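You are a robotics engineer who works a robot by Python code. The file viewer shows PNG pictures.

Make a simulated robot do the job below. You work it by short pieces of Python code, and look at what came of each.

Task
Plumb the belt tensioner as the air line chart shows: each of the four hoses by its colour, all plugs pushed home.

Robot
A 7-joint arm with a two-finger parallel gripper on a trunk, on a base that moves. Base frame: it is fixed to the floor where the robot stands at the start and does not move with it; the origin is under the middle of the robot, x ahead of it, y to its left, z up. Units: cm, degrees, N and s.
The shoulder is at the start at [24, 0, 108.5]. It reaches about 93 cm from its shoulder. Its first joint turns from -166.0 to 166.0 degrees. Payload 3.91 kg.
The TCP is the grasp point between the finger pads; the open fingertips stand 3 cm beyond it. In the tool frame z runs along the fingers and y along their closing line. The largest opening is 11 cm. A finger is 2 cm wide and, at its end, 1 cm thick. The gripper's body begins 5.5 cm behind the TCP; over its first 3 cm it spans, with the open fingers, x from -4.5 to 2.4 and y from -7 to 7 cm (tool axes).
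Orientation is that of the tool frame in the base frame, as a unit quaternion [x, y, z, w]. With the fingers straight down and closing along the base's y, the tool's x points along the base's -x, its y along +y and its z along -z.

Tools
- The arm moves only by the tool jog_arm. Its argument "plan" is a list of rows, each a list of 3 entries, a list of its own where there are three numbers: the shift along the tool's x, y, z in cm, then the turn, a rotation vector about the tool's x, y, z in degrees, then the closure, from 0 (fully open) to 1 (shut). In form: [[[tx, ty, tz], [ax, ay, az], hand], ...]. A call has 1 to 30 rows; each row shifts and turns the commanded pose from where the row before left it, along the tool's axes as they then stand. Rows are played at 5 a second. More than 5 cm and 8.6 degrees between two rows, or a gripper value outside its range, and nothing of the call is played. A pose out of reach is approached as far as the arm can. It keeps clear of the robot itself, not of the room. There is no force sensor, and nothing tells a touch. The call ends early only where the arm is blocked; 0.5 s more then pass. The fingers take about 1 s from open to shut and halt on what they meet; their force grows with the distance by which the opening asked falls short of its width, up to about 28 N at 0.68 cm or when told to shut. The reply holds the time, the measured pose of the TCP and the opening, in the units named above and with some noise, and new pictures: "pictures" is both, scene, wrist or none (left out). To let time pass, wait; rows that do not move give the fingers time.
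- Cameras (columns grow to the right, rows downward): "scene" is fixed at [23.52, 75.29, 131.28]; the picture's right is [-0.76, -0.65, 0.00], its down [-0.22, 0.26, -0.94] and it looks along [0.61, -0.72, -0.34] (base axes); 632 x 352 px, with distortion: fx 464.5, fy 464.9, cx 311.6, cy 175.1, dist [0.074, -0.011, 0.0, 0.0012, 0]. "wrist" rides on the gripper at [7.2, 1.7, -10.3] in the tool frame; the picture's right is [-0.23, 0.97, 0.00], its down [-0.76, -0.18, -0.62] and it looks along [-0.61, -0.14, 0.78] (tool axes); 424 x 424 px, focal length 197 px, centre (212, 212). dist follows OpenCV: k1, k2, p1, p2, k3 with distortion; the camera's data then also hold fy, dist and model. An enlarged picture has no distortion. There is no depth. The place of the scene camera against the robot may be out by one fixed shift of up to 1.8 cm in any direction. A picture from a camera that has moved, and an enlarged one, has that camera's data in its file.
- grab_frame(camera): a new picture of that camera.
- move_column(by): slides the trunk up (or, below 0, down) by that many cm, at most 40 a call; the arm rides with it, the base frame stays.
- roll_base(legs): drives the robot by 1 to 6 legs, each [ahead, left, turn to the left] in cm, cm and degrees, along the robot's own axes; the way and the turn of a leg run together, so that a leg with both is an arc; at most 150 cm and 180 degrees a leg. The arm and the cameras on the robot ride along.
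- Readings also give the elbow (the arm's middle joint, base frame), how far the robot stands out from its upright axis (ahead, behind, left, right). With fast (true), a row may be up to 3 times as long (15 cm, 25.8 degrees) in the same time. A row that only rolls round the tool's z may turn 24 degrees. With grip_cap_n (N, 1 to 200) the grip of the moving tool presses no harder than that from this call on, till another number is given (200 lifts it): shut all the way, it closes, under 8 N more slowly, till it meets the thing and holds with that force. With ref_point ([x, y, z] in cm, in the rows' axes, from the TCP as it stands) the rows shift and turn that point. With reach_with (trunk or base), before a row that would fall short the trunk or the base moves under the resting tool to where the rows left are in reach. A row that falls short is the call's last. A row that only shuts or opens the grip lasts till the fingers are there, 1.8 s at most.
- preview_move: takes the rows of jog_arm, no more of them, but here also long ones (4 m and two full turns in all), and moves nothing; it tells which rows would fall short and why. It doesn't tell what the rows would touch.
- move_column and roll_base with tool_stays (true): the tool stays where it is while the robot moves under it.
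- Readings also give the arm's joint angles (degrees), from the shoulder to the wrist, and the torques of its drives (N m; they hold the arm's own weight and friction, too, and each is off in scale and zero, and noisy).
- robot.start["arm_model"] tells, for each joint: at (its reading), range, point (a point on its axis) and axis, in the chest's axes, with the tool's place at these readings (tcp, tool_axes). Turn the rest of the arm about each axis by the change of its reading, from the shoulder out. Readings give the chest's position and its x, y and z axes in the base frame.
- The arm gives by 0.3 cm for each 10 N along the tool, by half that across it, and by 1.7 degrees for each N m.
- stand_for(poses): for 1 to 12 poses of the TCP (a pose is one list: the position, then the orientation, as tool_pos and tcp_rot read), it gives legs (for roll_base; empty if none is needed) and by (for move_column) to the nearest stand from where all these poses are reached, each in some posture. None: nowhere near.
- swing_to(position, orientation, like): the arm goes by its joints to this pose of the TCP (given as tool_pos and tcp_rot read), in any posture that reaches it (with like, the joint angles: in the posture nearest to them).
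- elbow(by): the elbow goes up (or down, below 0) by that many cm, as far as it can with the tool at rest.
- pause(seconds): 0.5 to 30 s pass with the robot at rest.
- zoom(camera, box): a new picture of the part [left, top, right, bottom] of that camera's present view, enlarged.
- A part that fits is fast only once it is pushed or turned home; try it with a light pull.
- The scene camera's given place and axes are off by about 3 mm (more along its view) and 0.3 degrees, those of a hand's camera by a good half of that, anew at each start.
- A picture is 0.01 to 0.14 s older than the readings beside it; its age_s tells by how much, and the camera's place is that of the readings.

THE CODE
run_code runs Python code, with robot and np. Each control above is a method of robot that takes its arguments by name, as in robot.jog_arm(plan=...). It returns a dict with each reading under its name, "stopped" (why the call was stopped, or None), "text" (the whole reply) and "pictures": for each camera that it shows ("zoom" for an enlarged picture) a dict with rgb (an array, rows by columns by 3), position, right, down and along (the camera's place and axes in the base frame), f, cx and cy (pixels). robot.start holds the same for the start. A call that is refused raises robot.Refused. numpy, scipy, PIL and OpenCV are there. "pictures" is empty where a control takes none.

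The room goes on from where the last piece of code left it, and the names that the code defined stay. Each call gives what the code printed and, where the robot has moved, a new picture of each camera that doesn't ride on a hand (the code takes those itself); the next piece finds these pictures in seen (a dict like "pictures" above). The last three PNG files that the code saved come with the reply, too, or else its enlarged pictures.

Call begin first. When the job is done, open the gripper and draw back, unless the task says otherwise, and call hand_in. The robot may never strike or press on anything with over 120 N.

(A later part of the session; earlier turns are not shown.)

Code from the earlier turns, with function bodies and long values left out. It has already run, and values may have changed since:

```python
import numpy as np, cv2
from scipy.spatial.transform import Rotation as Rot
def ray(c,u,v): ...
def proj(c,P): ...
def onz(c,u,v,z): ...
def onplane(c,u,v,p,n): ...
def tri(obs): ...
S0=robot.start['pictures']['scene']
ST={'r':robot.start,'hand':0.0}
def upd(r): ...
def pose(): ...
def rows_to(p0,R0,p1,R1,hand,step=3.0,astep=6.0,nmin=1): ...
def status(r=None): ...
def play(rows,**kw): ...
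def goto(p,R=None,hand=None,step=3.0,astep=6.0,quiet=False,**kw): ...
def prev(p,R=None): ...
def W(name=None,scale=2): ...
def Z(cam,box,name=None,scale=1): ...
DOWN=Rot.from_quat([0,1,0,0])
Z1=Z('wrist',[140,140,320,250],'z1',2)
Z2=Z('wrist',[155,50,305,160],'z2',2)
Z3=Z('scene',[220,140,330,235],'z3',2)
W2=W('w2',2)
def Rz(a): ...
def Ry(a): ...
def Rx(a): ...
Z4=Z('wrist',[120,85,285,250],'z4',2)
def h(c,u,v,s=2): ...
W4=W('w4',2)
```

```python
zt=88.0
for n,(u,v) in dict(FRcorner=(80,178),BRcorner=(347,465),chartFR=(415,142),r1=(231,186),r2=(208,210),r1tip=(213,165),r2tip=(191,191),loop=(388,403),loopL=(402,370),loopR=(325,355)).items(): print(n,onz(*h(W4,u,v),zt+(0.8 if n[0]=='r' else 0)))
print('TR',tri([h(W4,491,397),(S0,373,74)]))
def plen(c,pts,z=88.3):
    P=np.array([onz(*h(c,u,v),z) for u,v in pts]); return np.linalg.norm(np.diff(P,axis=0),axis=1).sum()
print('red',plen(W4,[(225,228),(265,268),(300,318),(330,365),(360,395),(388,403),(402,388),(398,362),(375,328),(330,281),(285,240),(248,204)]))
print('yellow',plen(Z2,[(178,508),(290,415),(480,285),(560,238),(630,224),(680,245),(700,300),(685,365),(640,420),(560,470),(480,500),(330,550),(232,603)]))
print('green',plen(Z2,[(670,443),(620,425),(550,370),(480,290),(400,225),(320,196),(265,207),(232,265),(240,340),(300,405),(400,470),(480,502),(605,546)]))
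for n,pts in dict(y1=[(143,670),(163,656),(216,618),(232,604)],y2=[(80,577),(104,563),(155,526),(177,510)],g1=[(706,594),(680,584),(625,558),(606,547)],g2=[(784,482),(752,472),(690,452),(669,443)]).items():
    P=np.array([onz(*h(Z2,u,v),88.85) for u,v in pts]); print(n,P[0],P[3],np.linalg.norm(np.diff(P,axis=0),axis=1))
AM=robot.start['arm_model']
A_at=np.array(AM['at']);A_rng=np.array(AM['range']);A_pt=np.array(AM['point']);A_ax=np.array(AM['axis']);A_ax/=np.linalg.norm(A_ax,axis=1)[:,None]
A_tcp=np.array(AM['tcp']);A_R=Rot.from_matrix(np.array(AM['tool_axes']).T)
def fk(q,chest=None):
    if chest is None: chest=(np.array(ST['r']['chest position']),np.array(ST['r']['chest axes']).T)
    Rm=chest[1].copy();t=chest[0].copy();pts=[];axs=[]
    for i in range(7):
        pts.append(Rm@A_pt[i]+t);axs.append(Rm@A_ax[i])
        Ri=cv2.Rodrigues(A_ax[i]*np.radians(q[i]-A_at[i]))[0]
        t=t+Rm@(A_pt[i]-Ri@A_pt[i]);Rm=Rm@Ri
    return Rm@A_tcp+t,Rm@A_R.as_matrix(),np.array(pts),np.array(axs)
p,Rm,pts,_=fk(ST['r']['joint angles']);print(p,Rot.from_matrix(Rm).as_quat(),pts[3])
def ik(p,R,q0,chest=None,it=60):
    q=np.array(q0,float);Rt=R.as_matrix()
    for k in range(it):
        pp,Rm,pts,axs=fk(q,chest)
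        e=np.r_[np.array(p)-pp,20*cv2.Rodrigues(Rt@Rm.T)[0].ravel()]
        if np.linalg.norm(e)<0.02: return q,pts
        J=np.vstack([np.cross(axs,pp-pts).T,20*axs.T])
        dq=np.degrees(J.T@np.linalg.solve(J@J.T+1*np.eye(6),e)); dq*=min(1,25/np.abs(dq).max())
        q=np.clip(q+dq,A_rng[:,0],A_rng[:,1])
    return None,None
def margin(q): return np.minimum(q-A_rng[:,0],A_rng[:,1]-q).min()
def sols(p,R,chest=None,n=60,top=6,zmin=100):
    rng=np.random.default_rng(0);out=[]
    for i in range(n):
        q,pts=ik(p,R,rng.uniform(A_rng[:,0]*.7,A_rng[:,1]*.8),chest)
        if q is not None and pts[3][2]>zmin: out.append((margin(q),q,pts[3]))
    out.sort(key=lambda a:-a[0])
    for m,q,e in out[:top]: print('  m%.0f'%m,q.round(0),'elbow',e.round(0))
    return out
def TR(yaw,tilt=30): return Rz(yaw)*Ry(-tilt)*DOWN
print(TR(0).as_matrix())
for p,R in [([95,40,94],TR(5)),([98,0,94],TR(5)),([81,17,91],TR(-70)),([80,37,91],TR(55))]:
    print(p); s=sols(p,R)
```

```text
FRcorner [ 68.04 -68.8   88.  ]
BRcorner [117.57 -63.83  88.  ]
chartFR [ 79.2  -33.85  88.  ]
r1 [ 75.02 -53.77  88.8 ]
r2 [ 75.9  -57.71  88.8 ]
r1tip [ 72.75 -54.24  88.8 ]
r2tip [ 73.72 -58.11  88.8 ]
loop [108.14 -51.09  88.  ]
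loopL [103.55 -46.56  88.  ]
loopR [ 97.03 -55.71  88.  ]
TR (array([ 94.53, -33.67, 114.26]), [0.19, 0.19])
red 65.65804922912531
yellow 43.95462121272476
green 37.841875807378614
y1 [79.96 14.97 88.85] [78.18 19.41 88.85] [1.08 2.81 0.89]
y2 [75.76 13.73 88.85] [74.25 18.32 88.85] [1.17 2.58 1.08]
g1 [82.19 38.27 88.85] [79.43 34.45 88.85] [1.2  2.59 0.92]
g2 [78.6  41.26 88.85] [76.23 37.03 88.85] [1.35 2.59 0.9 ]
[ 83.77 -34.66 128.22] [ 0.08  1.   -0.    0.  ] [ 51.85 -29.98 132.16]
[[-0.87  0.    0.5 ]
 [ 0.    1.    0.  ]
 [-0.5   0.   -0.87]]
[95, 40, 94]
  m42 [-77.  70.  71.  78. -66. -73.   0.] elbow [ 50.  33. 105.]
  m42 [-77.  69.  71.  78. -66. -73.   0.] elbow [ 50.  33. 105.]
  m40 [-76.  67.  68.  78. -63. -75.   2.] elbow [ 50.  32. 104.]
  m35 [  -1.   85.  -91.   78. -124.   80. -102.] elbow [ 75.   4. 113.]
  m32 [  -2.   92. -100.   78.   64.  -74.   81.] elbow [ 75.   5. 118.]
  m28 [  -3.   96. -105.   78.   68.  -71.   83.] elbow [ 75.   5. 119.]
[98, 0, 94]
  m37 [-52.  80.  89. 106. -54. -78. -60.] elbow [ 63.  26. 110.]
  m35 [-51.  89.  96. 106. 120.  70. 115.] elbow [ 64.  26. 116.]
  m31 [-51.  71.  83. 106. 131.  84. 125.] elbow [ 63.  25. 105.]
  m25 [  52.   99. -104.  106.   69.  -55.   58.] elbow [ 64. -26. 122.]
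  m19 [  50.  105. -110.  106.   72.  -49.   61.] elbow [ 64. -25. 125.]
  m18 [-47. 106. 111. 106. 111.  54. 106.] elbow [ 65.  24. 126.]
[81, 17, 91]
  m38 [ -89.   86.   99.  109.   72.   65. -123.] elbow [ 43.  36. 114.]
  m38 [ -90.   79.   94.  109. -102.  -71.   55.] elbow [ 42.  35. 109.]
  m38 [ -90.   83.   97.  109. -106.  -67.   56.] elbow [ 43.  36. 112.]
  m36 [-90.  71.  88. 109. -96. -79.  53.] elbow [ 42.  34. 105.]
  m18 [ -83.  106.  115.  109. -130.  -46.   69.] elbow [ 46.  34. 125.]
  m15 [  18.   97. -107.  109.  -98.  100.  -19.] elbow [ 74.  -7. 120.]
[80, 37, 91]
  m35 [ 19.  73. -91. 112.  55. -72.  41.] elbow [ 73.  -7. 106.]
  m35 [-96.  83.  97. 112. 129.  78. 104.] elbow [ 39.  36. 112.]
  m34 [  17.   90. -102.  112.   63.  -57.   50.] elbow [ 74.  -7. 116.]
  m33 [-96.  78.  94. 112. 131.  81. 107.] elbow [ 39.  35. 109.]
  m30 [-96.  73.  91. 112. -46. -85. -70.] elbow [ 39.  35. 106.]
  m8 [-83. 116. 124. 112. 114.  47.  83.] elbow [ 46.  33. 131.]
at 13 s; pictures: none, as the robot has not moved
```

```python
def chest_at(x,y,z=116.5,hd=0): return (np.array([x,y,z])+Rz(hd).apply([14,0,0]),Rz(hd).as_matrix())
def frame(z,y):
    z=np.array(z,float);z/=np.linalg.norm(z);y=np.array(y,float);y-=z*(y@z);y/=np.linalg.norm(y)
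    return Rot.from_matrix(np.array([np.cross(y,z),y,z]).T)
sl=np.array([-0.497,0,-0.868]); nrm=np.array([-0.868,0,0.497])
for base in [(22,-35),(24,-10)]:
  ch=chest_at(*base); print('BASE',base)
  for name,p,R in [('chart camL',[93.5,-13,113],frame(sl,-nrm)),('chart camR',[93.5,-13,113],frame(sl,nrm)),('park camL',[97,-46,115],frame(sl,-nrm)),('park camR',[97,-46,115],frame(sl,nrm)),
       ('red',[75,-54,91],TR(10,0)),('red30',[77,-54,91],TR(190,30)),('redput',[74,-32,91],TR(-80,0))]:
    print(name, R.as_matrix()[:,0]); s=sols(p,R,ch,n=40,top=3)
```

```text
BASE (22, -35)
chart camL [-0.  1.  0.]
  m9 [  14.  115. -104.   69.  142. -105.  144.] elbow [ 79. -39. 131.]
  m3 [-53. 121. 114.  69.  49. 112. -97.] elbow [ 68. -12. 134.]
  m2 [-52. 122. 117.  69.  47. 110. -96.] elbow [ 68. -12. 134.]
chart camR [-0. -1.  0.]
  m4 [  15.  106.  -90.   69.  131. -111.  -29.] elbow [ 80. -40. 127.]
  m3 [ -53.  120.  112.   69. -130. -112.  -98.] elbow [ 68. -11. 133.]
  m1 [-54. 118. 109.  69.  53. 114.  81.] elbow [ 68. -11. 132.]
park camL [-0.  1.  0.]
  m4 [ -23.  117.  105.   66. -140. -111.   47.] elbow [ 77. -26. 132.]
  m2 [ -20.  122.  115.   66.   33.  108. -128.] elbow [ 76. -27. 134.]
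  m0 [ -19.  124.  119.   66.   30.  107. -126.] elbow [ 76. -28. 135.]
park camR [-0. -1.  0.]
  m4 [ -22.  120.  111.   66. -144. -109. -130.] elbow [ 77. -26. 133.]
  m3 [-23. 116. 104.  66.  40. 112.  47.] elbow [ 77. -25. 132.]
  m3 [-21. 121. 113.  66.  34. 109.  51.] elbow [ 77. -27. 134.]
red [-0.98 -0.17 -0.  ]
  m14 [ -34.   81.   95.  133.  -80.  -93. -109.] elbow [ 77. -18. 110.]
  m5 [ 101.   63.  -87.  133.   71. -110.   18.] elbow [ 43. -67. 100.]
  m0 [145. -66. -91. 133. 107. 107.  74.] elbow [ 75. -19. 102.]
red30 [ 0.85  0.15 -0.5 ]
  m23 [-31. 101. 109. 114.  56.  71. -80.] elbow [ 78. -20. 122.]
  m20 [ -29.  104.  112.  114. -128.  -68.  103.] elbow [ 78. -21. 124.]
  m17 [ -36.   71.   90.  114. -103.  -98.   89.] elbow [ 76. -18. 105.]
redput [-0.17  0.98  0.  ]
  m2 [ -81.   67.   94.  145.  -73. -107.   18.] elbow [ 55.  -3. 102.]
  m2 [-69. 119. 113. 145. -90. -54.  11.] elbow [ 60.  -6. 133.]
  m2 [  68.   78.  -97.  145. -102.   96.  -23.] elbow [ 63. -66. 109.]
BASE (24, -10)
chart camL [-0.  1.  0.]
  m2 [ -40.  122.  104.   86. -142. -104.   50.] elbow [ 74.   7. 135.]
  m0 [ -39.  124.  107.   86.   36.  102. -128.] elbow [ 74.   7. 136.]
  m0 [ -39.  124.  107.   86. -144. -102.   52.] elbow [ 74.   7. 136.]
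chart camR [-0. -1.  0.]
  m4 [  47.  114.  -95.   86.  133. -111.  -50.] elbow [ 73. -32. 131.]
  m2 [  46.  122. -104.   86.  -41.  106.  124.] elbow [ 72. -30. 135.]
  m2 [-40. 122. 104.  86.  38. 104.  50.] elbow [ 74.   7. 135.]
park camL [-0.  1.  0.]
  m3 [  20.  115.  138.   32.   17.  112. -135.] elbow [ 79. -24. 130.]
  m2 [  19.  115.  134.   32. -160. -113.   43.] elbow [ 79. -24. 129.]
  m1 [  18.  112.  123.   32.   29.  114. -139.] elbow [ 80. -23. 128.]
park camR [-0. -1.  0.]
  m1 [ 18. 113. 126.  32.  26. 114.  41.] elbow [ 79. -23. 129.]
  m1 [  18.  113.  125.   32. -153. -114. -139.] elbow [ 79. -23. 129.]
  m0 [ 22. 117. 147.  32.   9. 112.  47.] elbow [ 78. -25. 130.]
red [-0.98 -0.17 -0.  ]
  m30 [  9.  94. 100. 100.  88.  79.  61.] elbow [ 83. -19. 118.]
  m26 [   8.   84.   92.  100.  -84.  -89. -118.] elbow [ 83. -19. 113.]
  m17 [  14.  107.  113.  100. -105.  -65. -116.] elbow [ 81. -21. 126.]
red30 [ 0.85  0.15 -0.5 ]
  m25 [  8.  99. 112.  84.  46.  68. -87.] elbow [ 83. -18. 121.]
  m20 [ 11. 104. 119.  84.  38.  64. -82.] elbow [ 82. -20. 124.]
  m19 [  6.  68.  76.  84. -96. -96.  80.] elbow [ 81. -17. 104.]
redput [-0.17  0.98  0.  ]
  m13 [-28.  80.  95. 134. -79. -94. -27.] elbow [ 81.   3. 110.]
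  m9 [ 100.  115. -112.  134.  -85.   58.  -72.] elbow [ 45. -43. 131.]
  m8 [-19. 116. 112. 134.  85.  57. 152.] elbow [ 80.  -2. 131.]
at 13 s; pictures: none, as the robot has not moved
```

```python
r=upd(robot.roll_base(legs=[[-5,-38,0]])); print(r['text'])
for name,p,R in [('above',[80,-54,112],TR(10,0)),('red',[75,-54,91],TR(10,0)),('redput',[72,-30,91],TR(-80,0)),('above180',[80,-54,112],TR(190,0)),('red',[75,-54,91],TR(190,0)),('redput',[72,-30,91],TR(100,0))]:
    print(name); s=sols(p,R,n=50,top=5)
```

```text
time: 17.0
tool_pos: [78.64, -73.13, 128.14]
tcp_rot: [0.086, 0.996, -0.002, 0.002]
opening: 11.01
joint angles: [73.0, 113.7, -71.7, 63.5, -75.4, 115.6, -172.4]
joint torques: [0.06, 19.62, 6.54, -1.4, 0.05, -0.05, 0.05]
elbow: [46.76, -68.91, 131.86]
trunk travel left (down, up): [-68.0, 0.2]
robot x, y, heading: [10.06, -38.52, -0.0]
stands out: [73.3, 34.0, 34.0, 41.9]
chest position: [23.97, -38.38, 116.44]
chest axes: [[1.0, 0.0008, 0.0], [-0.0008, 1.0, -0.0003], [0.0, 0.0003, 1.0]]
above
  m17 [-34. 107.  80. 101.  71.  96. 101.] elbow [ 64. -22. 127.]
  m15 [-34. 103.  77. 101.  74. 100. 100.] elbow [ 65. -22. 126.]
  m9 [-35. 115.  86. 101.  65.  89. 104.] elbow [ 63. -22. 132.]
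  m7 [ -31.   95.   71.  101.  -99. -108.  -82.] elbow [ 66. -23. 121.]
  m7 [ 73. 117. -88. 101. 117. -87.  18.] elbow [ 47. -68. 133.]
red
  m29 [-36.  95. 101. 116.  90.  79.  91.] elbow [ 65. -20. 119.]
  m21 [-38.  80.  91. 116. -80. -94. -88.] elbow [ 64. -20. 110.]
  m11 [  72.  113. -114.  116.  102.  -60.   26.] elbow [ 47. -70. 129.]
  m9 [-37.  67.  83. 116. 109. 106.  95.] elbow [ 63. -21. 103.]
  m3 [ 144.  -63. -100.  116.  -69. -109.  -84.] elbow [ 62. -22. 101.]
redput
  m22 [ -75.   86.   96.  125.   97.   88. -150.] elbow [ 46.  -5. 113.]
  m18 [-76.  76.  91. 125. -78. -97.  31.] elbow [ 46.  -5. 108.]
  m16 [  51.   74.  -90.  125. -103.   99.  -27.] elbow [ 58. -63. 107.]
  m10 [ -76.   68.   87.  125.  -73. -105.   33.] elbow [ 46.  -7. 103.]
  m9 [ -76.   67.   86.  125.  -73. -106.   34.] elbow [ 46.  -7. 103.]
above180
  m14 [-35. 110.  82. 101.  69.  94. -78.] elbow [ 64. -22. 129.]
  m12 [ 70. 100. -74. 101. -77. 103.  24.] elbow [ 49. -70. 124.]
  m10 [ -32.   98.   73.  101. -101. -105.   98.] elbow [ 66. -22. 122.]
  m6 [ 69.  94. -70. 101. -82. 109.  25.] elbow [ 50. -70. 120.]
  m3 [  73.  121.  -91.  101.  120.  -83. -164.] elbow [ 46. -67. 135.]
red
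  m29 [-36.  95. 101. 116.  90.  78. -89.] elbow [ 65. -20. 119.]
  m27 [  78.   97. -102.  116.  -89.   77.   28.] elbow [ 45. -73. 120.]
  m26 [-36.  98. 103. 116. -91. -76.  91.] elbow [ 65. -20. 120.]
  m21 [-38.  80.  91. 116. -80. -94.  92.] elbow [ 64. -20. 110.]
  m18 [  75.  106. -108.  116.   97.  -67. -153.] elbow [ 46. -71. 125.]
redput
  m22 [-75.  86.  96. 125.  97.  88.  30.] elbow [ 46.  -5. 113.]
  m22 [ 51.  85. -95. 125.  83. -89. -25.] elbow [ 59. -64. 113.]
  m21 [ -75.   90.   98.  126.  -85.  -83. -151.] elbow [ 47.  -5. 116.]
  m16 [-71. 108. 108. 125.  85.  65.  29.] elbow [ 49.  -7. 126.]
  m16 [  46.  106. -107.  126.  -86.   67.  156.] elbow [ 60. -61. 126.]
at 17 s; pictures: scene
```

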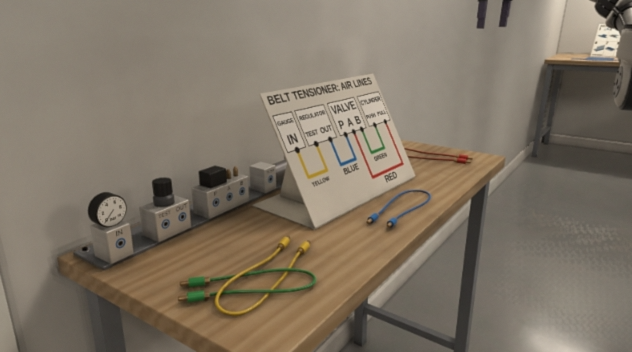

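```python
goto([78,-60,124],TR(-90,0),astep=8)
goto([76,-56,108],TR(-170,0),astep=8)
W5=W('w5',2)
u,v=proj(W5,[75.5,-55.8,88.8]);print(u,v)
Z7=Z('wrist',[u-50,v-50,u+50,v+50],'z7',2)
```

```text
t 19.6 pos [77.97, -60.0, 123.9] q [0.709, 0.706, 0.001, 0.002] open 11.01 J [76.8, 116.0, -73.1, 89.0, -63.4, 105.4, -69.9] elb [44.63, -68.57, 133.02] stopped None
t 22.0 pos [75.91, -56.15, 107.97] q [0.996, 0.089, -0.005, 0.002] open 11.01 J [80.3, 110.1, -85.9, 109.9, -69.7, 87.2, 19.6] elb [43.27, -71.07, 129.05] stopped None
209.50828953124096 126.10825656849211
at 22 s; pictures: scene, w5.png, z7.png
```

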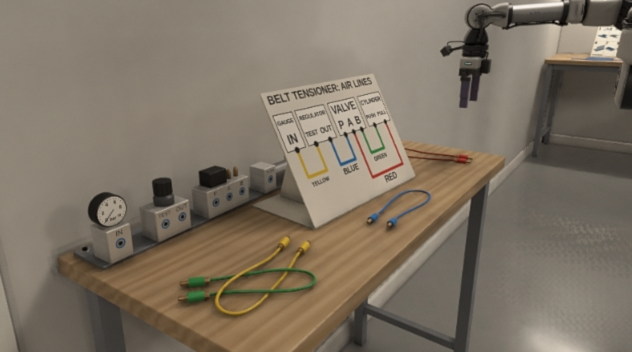

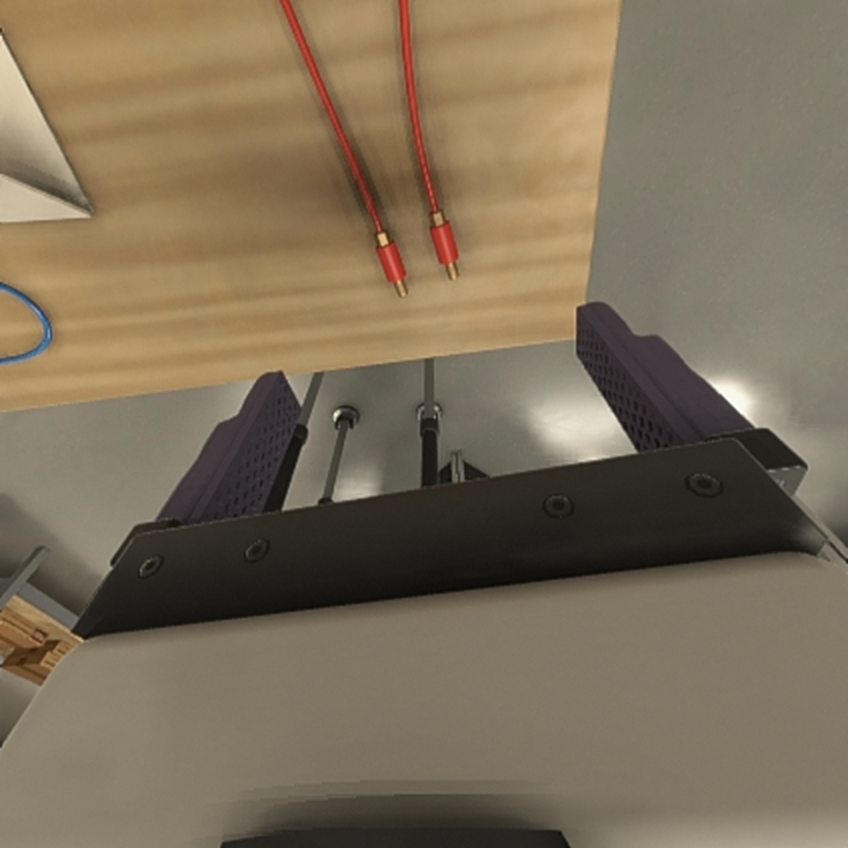

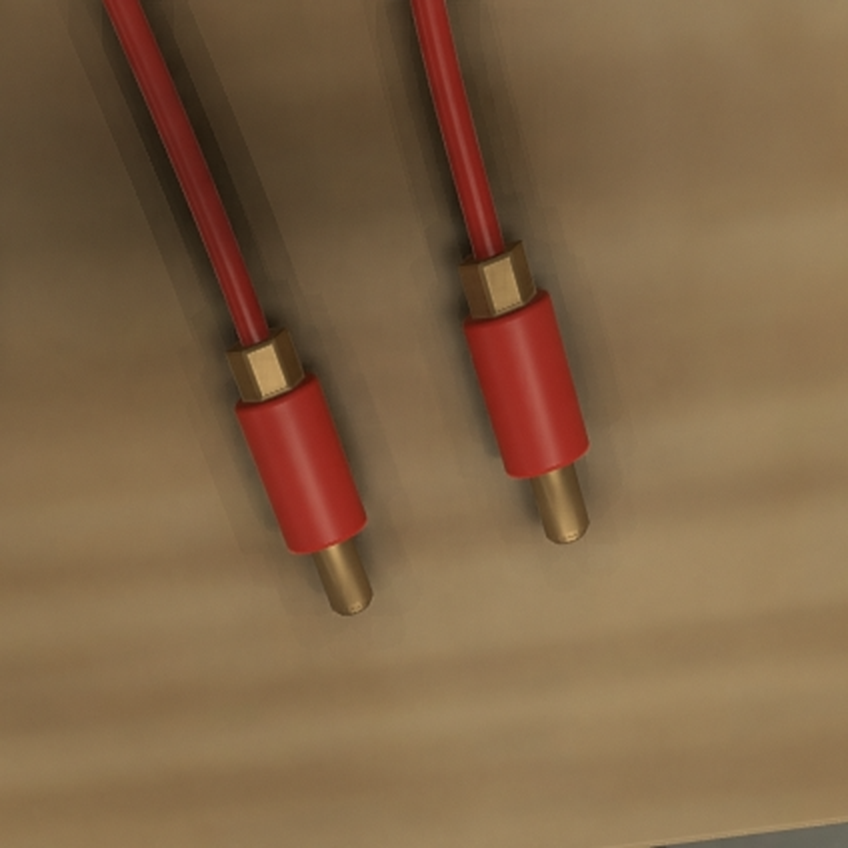

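```python
def look(P,half=40,name=None,cam='wrist'):
    c=W() if cam=='wrist' else S0
    u,v=proj(c,P)
    if cam=='wrist':
        u=np.clip(u,half,424-half);v=np.clip(v,half,424-half)
        return Z('wrist',[u-half,v-half,u+half,v+half],name,2)
    hv=half*352/632
    u=np.clip(u,half,632-half);v=np.clip(v,hv,352-hv)
    return Z('scene',[u-half,v-hv,u+half,v+hv],name,2)
goto([76,-66,100],TR(-170,0))
Z8=look([75.5,-55.8,88.8],50,'z8')
goto([75,-47,100],TR(-170,0))
Z9=look([75.5,-55.8,88.8],50,'z9')
```

```text
t 23.5 pos [76.05, -65.99, 99.93] q [0.996, 0.087, 0.004, -0.006] open 11.01 J [84.9, 102.5, -94.4, 102.7, -78.2, 82.5, 6.7] elb [40.52, -73.11, 123.96] stopped None
t 25.4 pos [74.89, -47.04, 99.98] q [0.996, 0.086, -0.001, 0.005] open 11.01 J [71.9, 106.0, -92.9, 120.1, -77.7, 80.0, 36.9] elb [48.26, -70.37, 126.12] stopped None
at 25 s; pictures: scene, z8.png, z9.png
```

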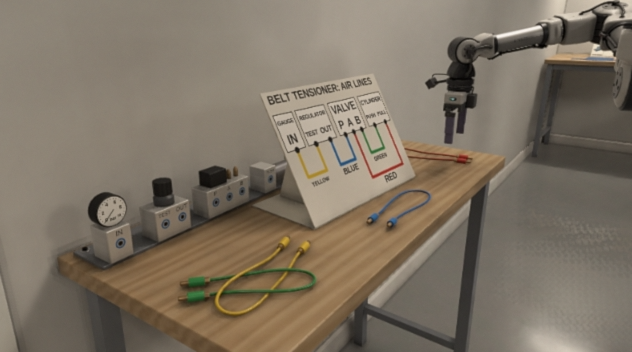

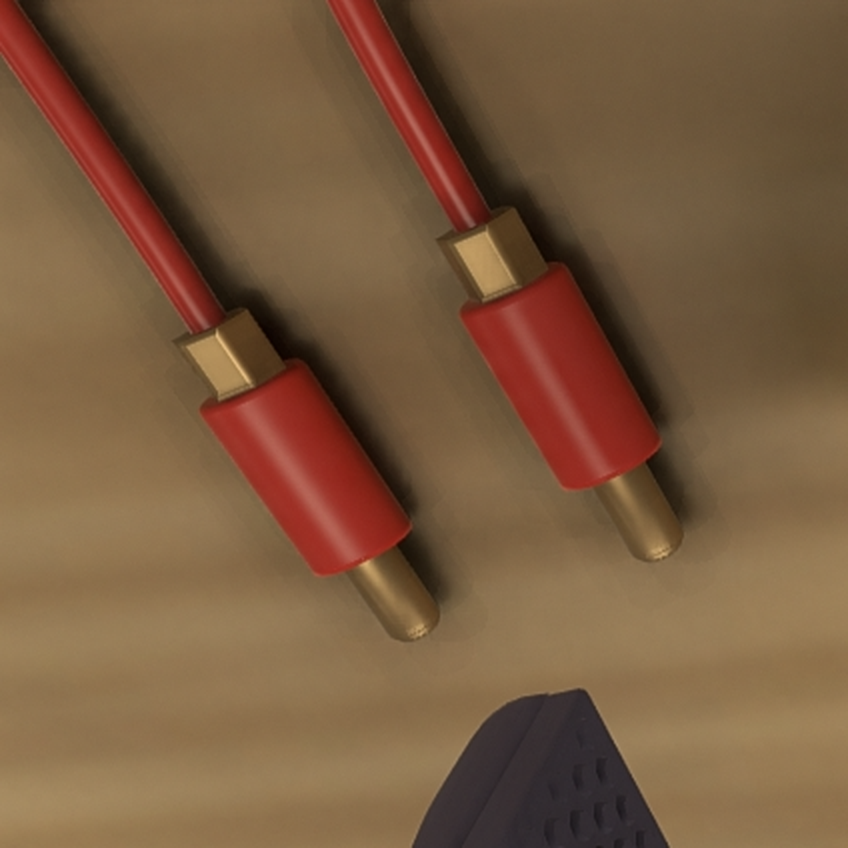

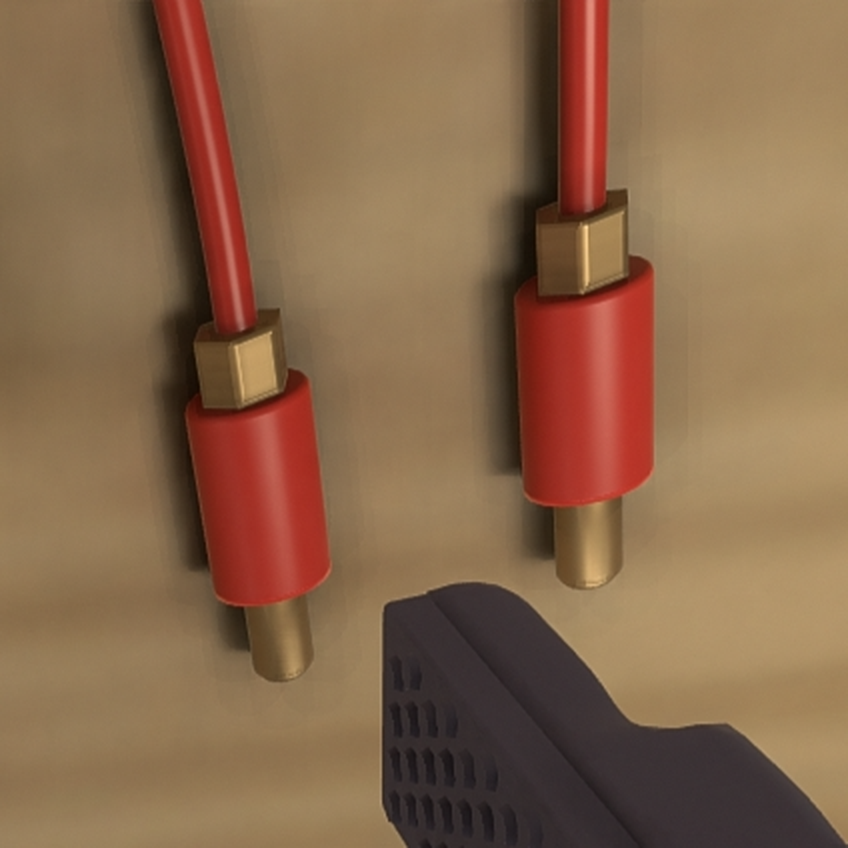

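```python
D={'r1':[[(276.5,393.5),(251,384.5),(247.5,394)],[(328,536),(362.5,550),(272,582.5)],[(353,608),(420,630),(283,668)]],
   'r2':[[(507,308.5),(513.5,288.5),(583,282.5)],[(549,460.5),(612,465.5),(588.5,482.5)],[(567,537),(661,551),(589,574)]]}
PL={}
for n,v in D.items():
    P=[]
    for pts in v:
        p,e=tri([h(c,*q) for c,q in zip([Z7,Z8,Z9],pts)]);P.append(p);print(n,p,e)
    P=np.array(P);PL[n]=P;d=P[1]-P[0];print(np.linalg.norm(np.diff(P,axis=0),axis=1),np.degrees(np.arctan2(d[1],d[0])))
def width(c,a,b,P):
    o,d1=ray(*h(c,*a));o,d2=ray(*h(c,*b));return np.arccos(d1@d2)*np.linalg.norm(P-o)
print(width(Z9,(518,395),(653,380),PL['r2'][:2].mean(0)),width(Z9,(555,535),(622,528),PL['r2'][1:].mean(0)),width(Z9,(558,150),(607,145),PL['r2'][0]+[1.5,0,0]))
print(width(Z7,(464,323),(550,294),PL['r2'][0]))
```

```text
r1 [ 76.06 -53.52  88.71] [0.08, 0.06, 0.09]
r1 [ 73.66 -54.15  88.75] [0.1, 0.06, 0.11]
r1 [ 72.36 -54.5   88.68] [0.11, 0.05, 0.08]
[2.48 1.35] -165.0755959946239
r2 [ 77.11 -57.37  88.66] [0.1, 0.05, 0.1]
r2 [ 74.73 -58.02  88.74] [0.11, 0.05, 0.1]
r2 [ 73.45 -58.35  88.71] [0.11, 0.06, 0.07]
[2.47 1.32] -164.71134242650635
1.4937358305085 0.7789589431249155 0.5068954623689247
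1.4411901342267706
at 25 s; pictures: none, as the robot has not moved
```

```python
def hand(w,**kw):
    ST['hand']=float(np.clip(1-w/11.0,0,1))
    r=upd(robot.jog_arm(plan=[[[0,0,0],[0,0,0],ST['hand']]],**kw)); return r
status(hand(2.9))
c=PL['r1'][:2].mean(0)
goto([c[0],c[1],95],TR(-165,0))
goto([c[0],c[1],95],TR(-165,0))
W6=W('w6',2)
Z10=Z('wrist',[152,140,272,260],'z10',2)
look([c[0],c[1],91],40,'s',cam='scene');
```

```text
t 26.5 pos [74.89, -47.04, 99.98] q [0.996, 0.086, 0.0, 0.004] open 2.85 J [71.9, 106.0, -92.9, 120.1, -77.7, 80.0, 36.8] elb [48.26, -70.37, 126.12] stopped None
t 27.7 pos [74.97, -53.73, 95.14] q [0.991, 0.132, -0.001, -0.004] open 2.85 J [78.0, 101.4, -98.5, 116.7, -83.1, 77.2, 21.8] elb [44.51, -72.49, 122.97] stopped None
t 28.3 pos [74.87, -53.76, 94.94] q [0.991, 0.132, -0.001, 0.002] open 2.85 J [77.8, 101.7, -98.8, 117.0, -83.6, 77.3, 22.3] elb [44.96, -72.41, 123.07] stopped None
at 28 s; pictures: scene, w6.png, z10.png, s.png
```

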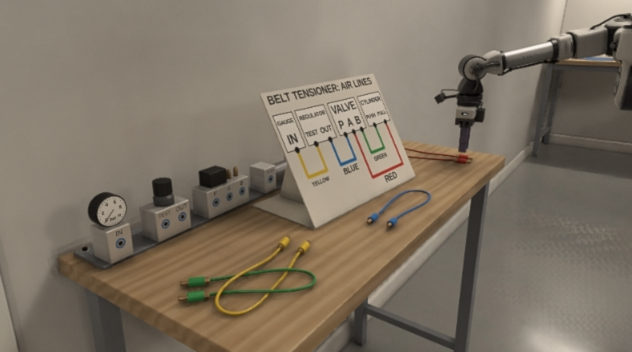

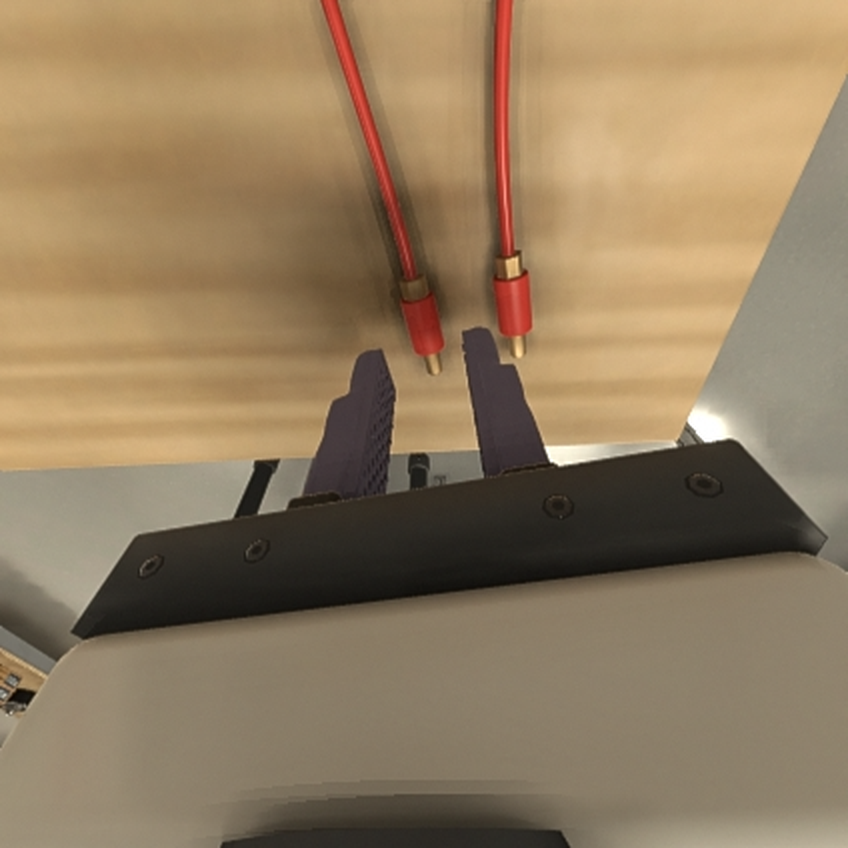

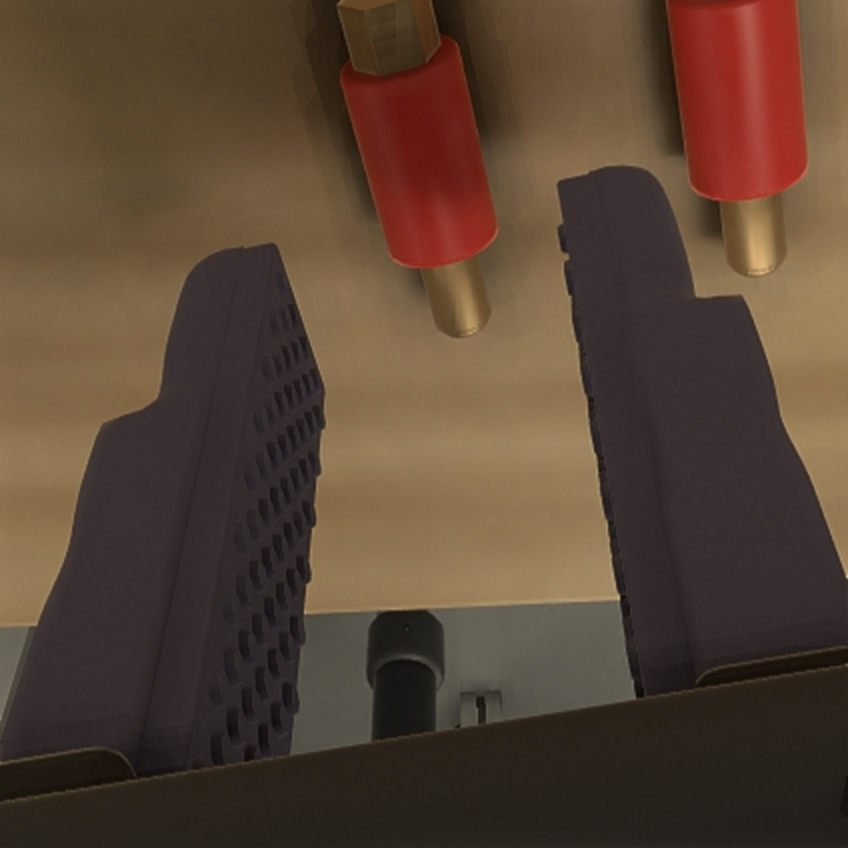

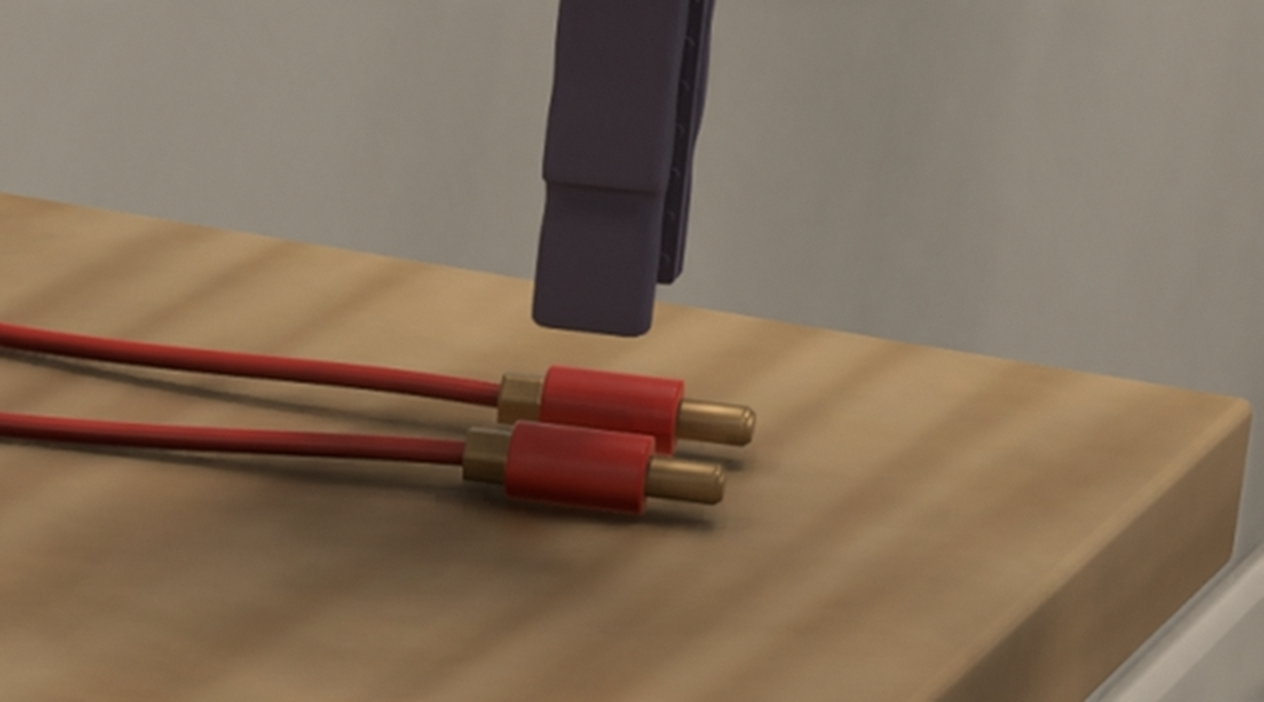

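```python
def tp(v):
    p,R=pose(); return p+R.apply(v)
def totool(P):
    p,R=pose(); return R.inv().apply(np.array(P)-p)
for v in [(1,-1.425,3),(-1,-1.425,3),(1,1.425,3)]: print(v,proj(Z10,tp(v))*2+.5)
p,R=pose()
for uv,y in [((275,243),-1.425),((325,395),-1.425),((557,181),1.425)]:
    print(totool(onplane(*h(Z10,*uv),tp([0,0,3]),R.apply([0,0,1]))))
goto([c[0],c[1],91.3],TR(-165,0),step=1.5)
look([c[0],c[1],89],40,'s0',cam='scene')
status(hand(0))
Z11=Z('wrist',[162,120,262,220],'z11',2)
goto([c[0],c[1],94],TR(-165,0),step=1.5)
look([c[0],c[1],91],40,'s1',cam='scene');
```

```text
(1, -1.425, 3) [261.29 231.2 ]
(-1, -1.425, 3) [312.99 385.07]
(1, 1.425, 3) [525.96 174.5 ]
[ 0.84 -1.32  3.  ]
[-1.16 -1.33  3.  ]
[0.86 1.72 3.  ]
t 29.2 pos [74.66, -53.88, 91.19] q [0.992, 0.129, 0.002, 0.0] open 2.85 J [77.3, 98.9, -103.0, 116.8, -88.0, 74.3, 23.5] elb [45.19, -72.6, 121.27] stopped None
t 30.2 pos [74.63, -53.88, 91.19] q [0.992, 0.129, 0.002, 0.0] open 1.38 J [77.4, 98.9, -103.0, 116.9, -88.0, 74.3, 23.5] elb [44.86, -72.66, 121.43] stopped None
t 31.0 pos [74.99, -53.75, 94.19] q [0.992, 0.129, 0.003, 0.001] open 1.38 J [77.7, 101.1, -99.9, 116.8, -84.6, 76.2, 22.8] elb [45.14, -71.94, 122.67] stopped None
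at 31 s; pictures: scene, s0.png, z11.png, s1.png
```

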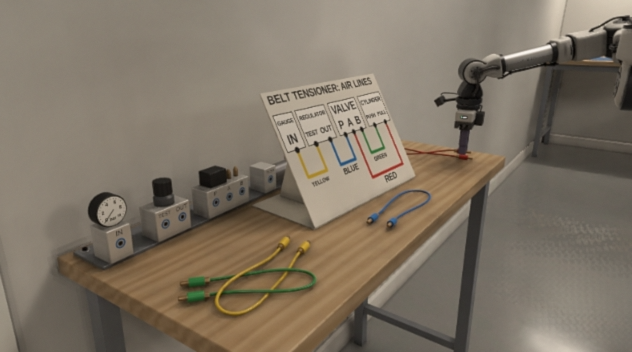

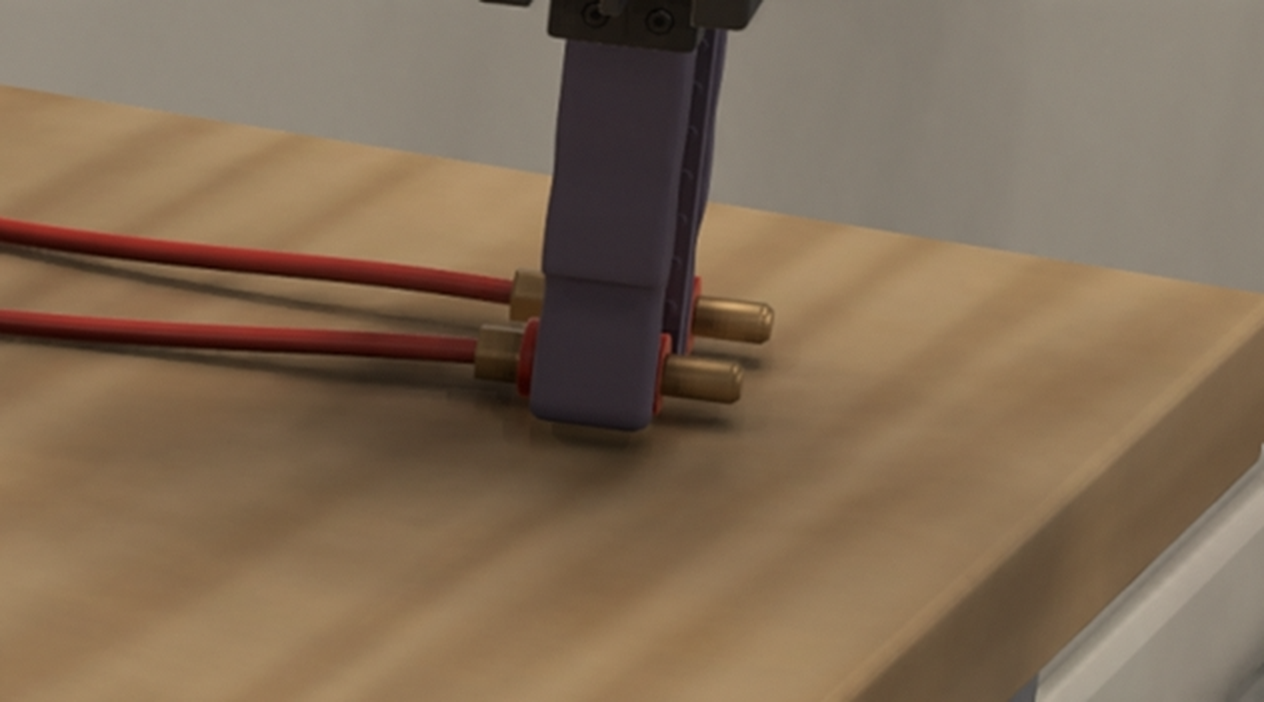

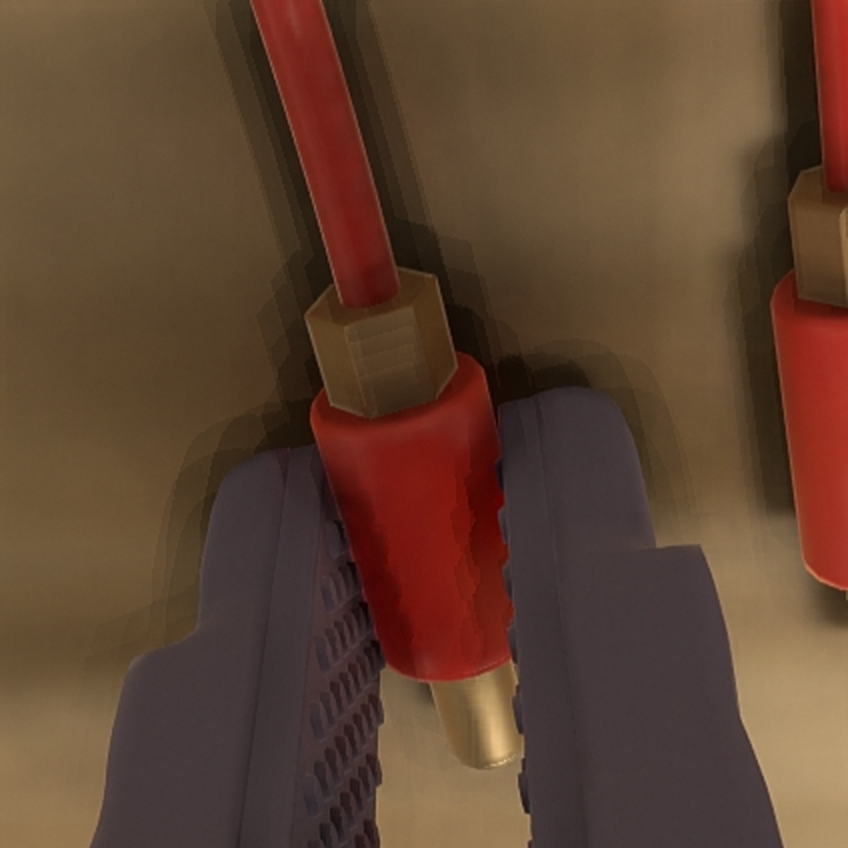

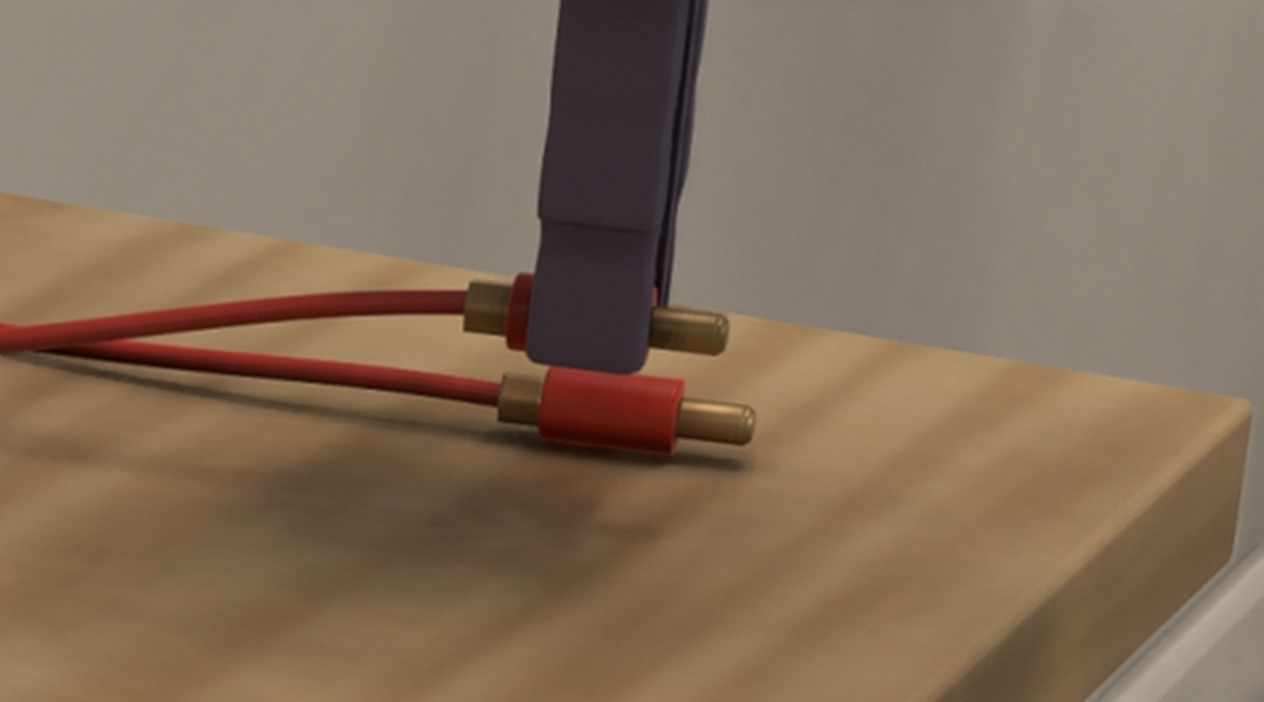

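```python
goto([73,-48,93.5],TR(-215,0),step=2,astep=8)
goto([73.5,-38,93.5],TR(-258,0),step=2,astep=8)
W7=W('w7',2)
look([85,-50,89],80,'s1',cam='scene');
```

```text
t 32.7 pos [72.95, -48.23, 93.25] q [0.954, -0.3, -0.003, 0.0] open 1.38 J [73.9, 102.0, -101.4, 123.3, -85.7, 74.1, 82.7] elb [46.93, -71.67, 123.39] stopped None
t 34.4 pos [73.59, -37.97, 93.43] q [0.777, -0.629, -0.002, 0.001] open 1.38 J [59.7, 102.9, -101.1, 124.5, -85.2, 73.7, 140.8] elb [54.83, -67.39, 124.08] stopped None
at 34 s; pictures: scene, w7.png, s1.png
```

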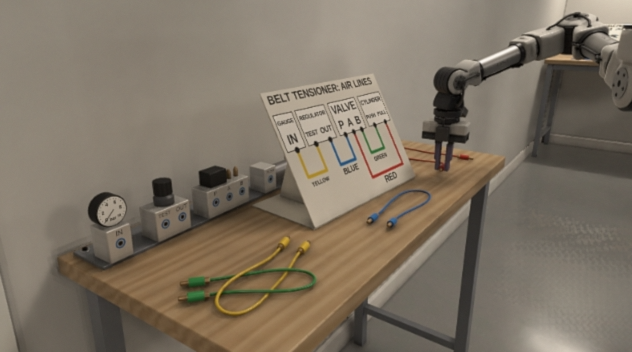

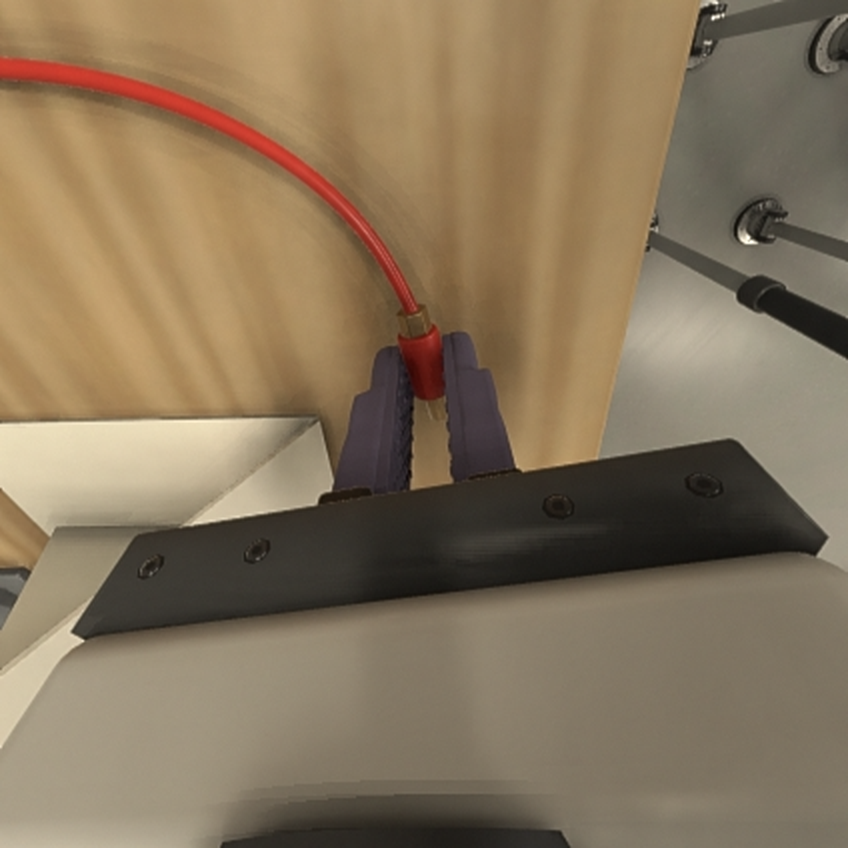

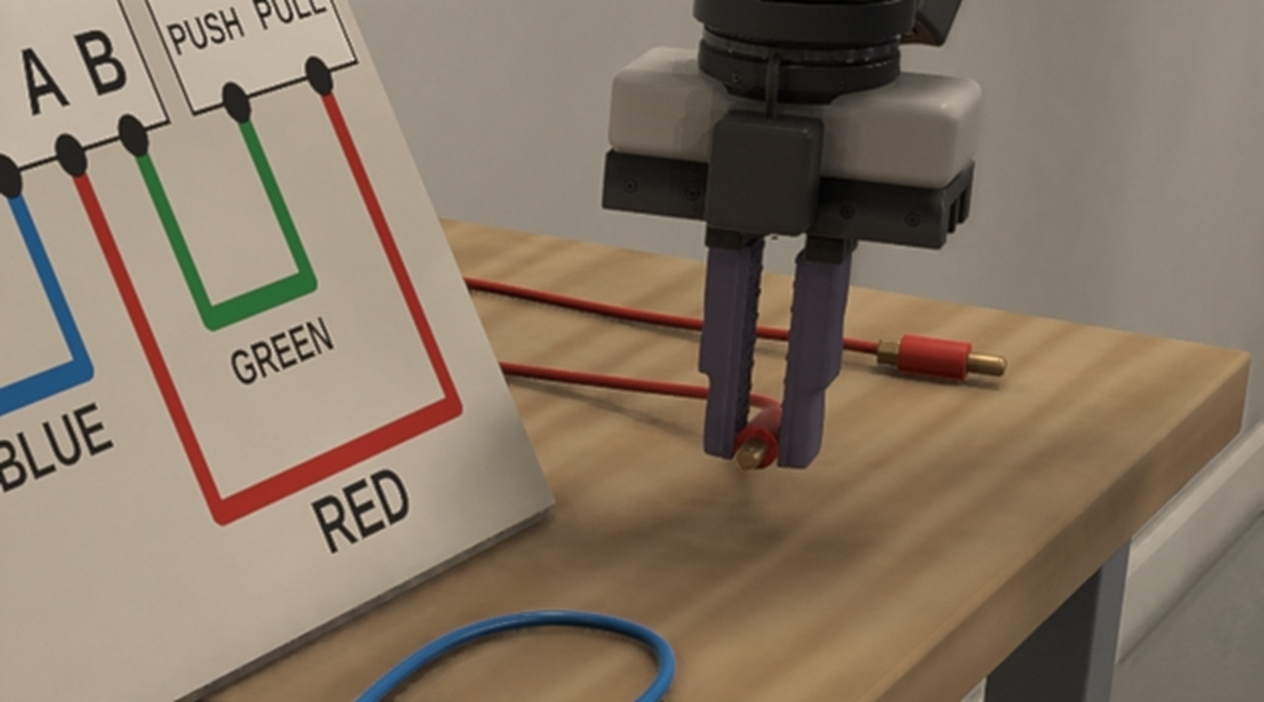

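```python
goto([74.5,-32,93],TR(-262,0),step=2)
goto([74.5,-32,91.4],TR(-262,0),step=1)
status(hand(2.9))
goto([74,-33,100],TR(-262,0),step=2)
goto([76,-54,108],TR(-195,0),astep=8)
W8=W('w8',2)
Z12=look([76,-57.7,88.75],40,'z12')
```

```text
t 35.5 pos [74.57, -31.85, 92.94] q [0.756, -0.654, 0.004, 0.0] open 1.38 J [49.9, 102.2, -101.8, 122.0, -86.0, 73.6, 152.1] elb [59.36, -63.34, 123.24] stopped None
t 36.5 pos [74.47, -32.03, 91.41] q [0.753, -0.658, -0.002, 0.002] open 1.38 J [49.6, 101.1, -103.7, 121.6, -87.1, 72.8, 152.4] elb [59.64, -63.34, 122.41] stopped None
t 37.3 pos [74.44, -32.02, 91.44] q [0.753, -0.658, -0.002, 0.0] open 2.85 J [49.8, 101.1, -103.6, 121.8, -87.3, 72.6, 152.4] elb [59.25, -63.66, 122.66] stopped None
t 38.8 pos [73.74, -32.9, 100.21] q [0.757, -0.653, -0.001, -0.001] open 2.85 J [54.4, 107.6, -92.8, 123.3, -76.5, 78.1, 148.7] elb [56.67, -64.4, 127.63] stopped None
t 41.1 pos [76.0, -54.2, 107.92] q [0.991, -0.132, 0.0, 0.001] open 2.85 J [77.9, 102.6, -80.3, 111.2, -74.7, 94.4, 50.3] elb [44.75, -72.08, 124.93] stopped None
at 41 s; pictures: scene, w8.png, z12.png
```

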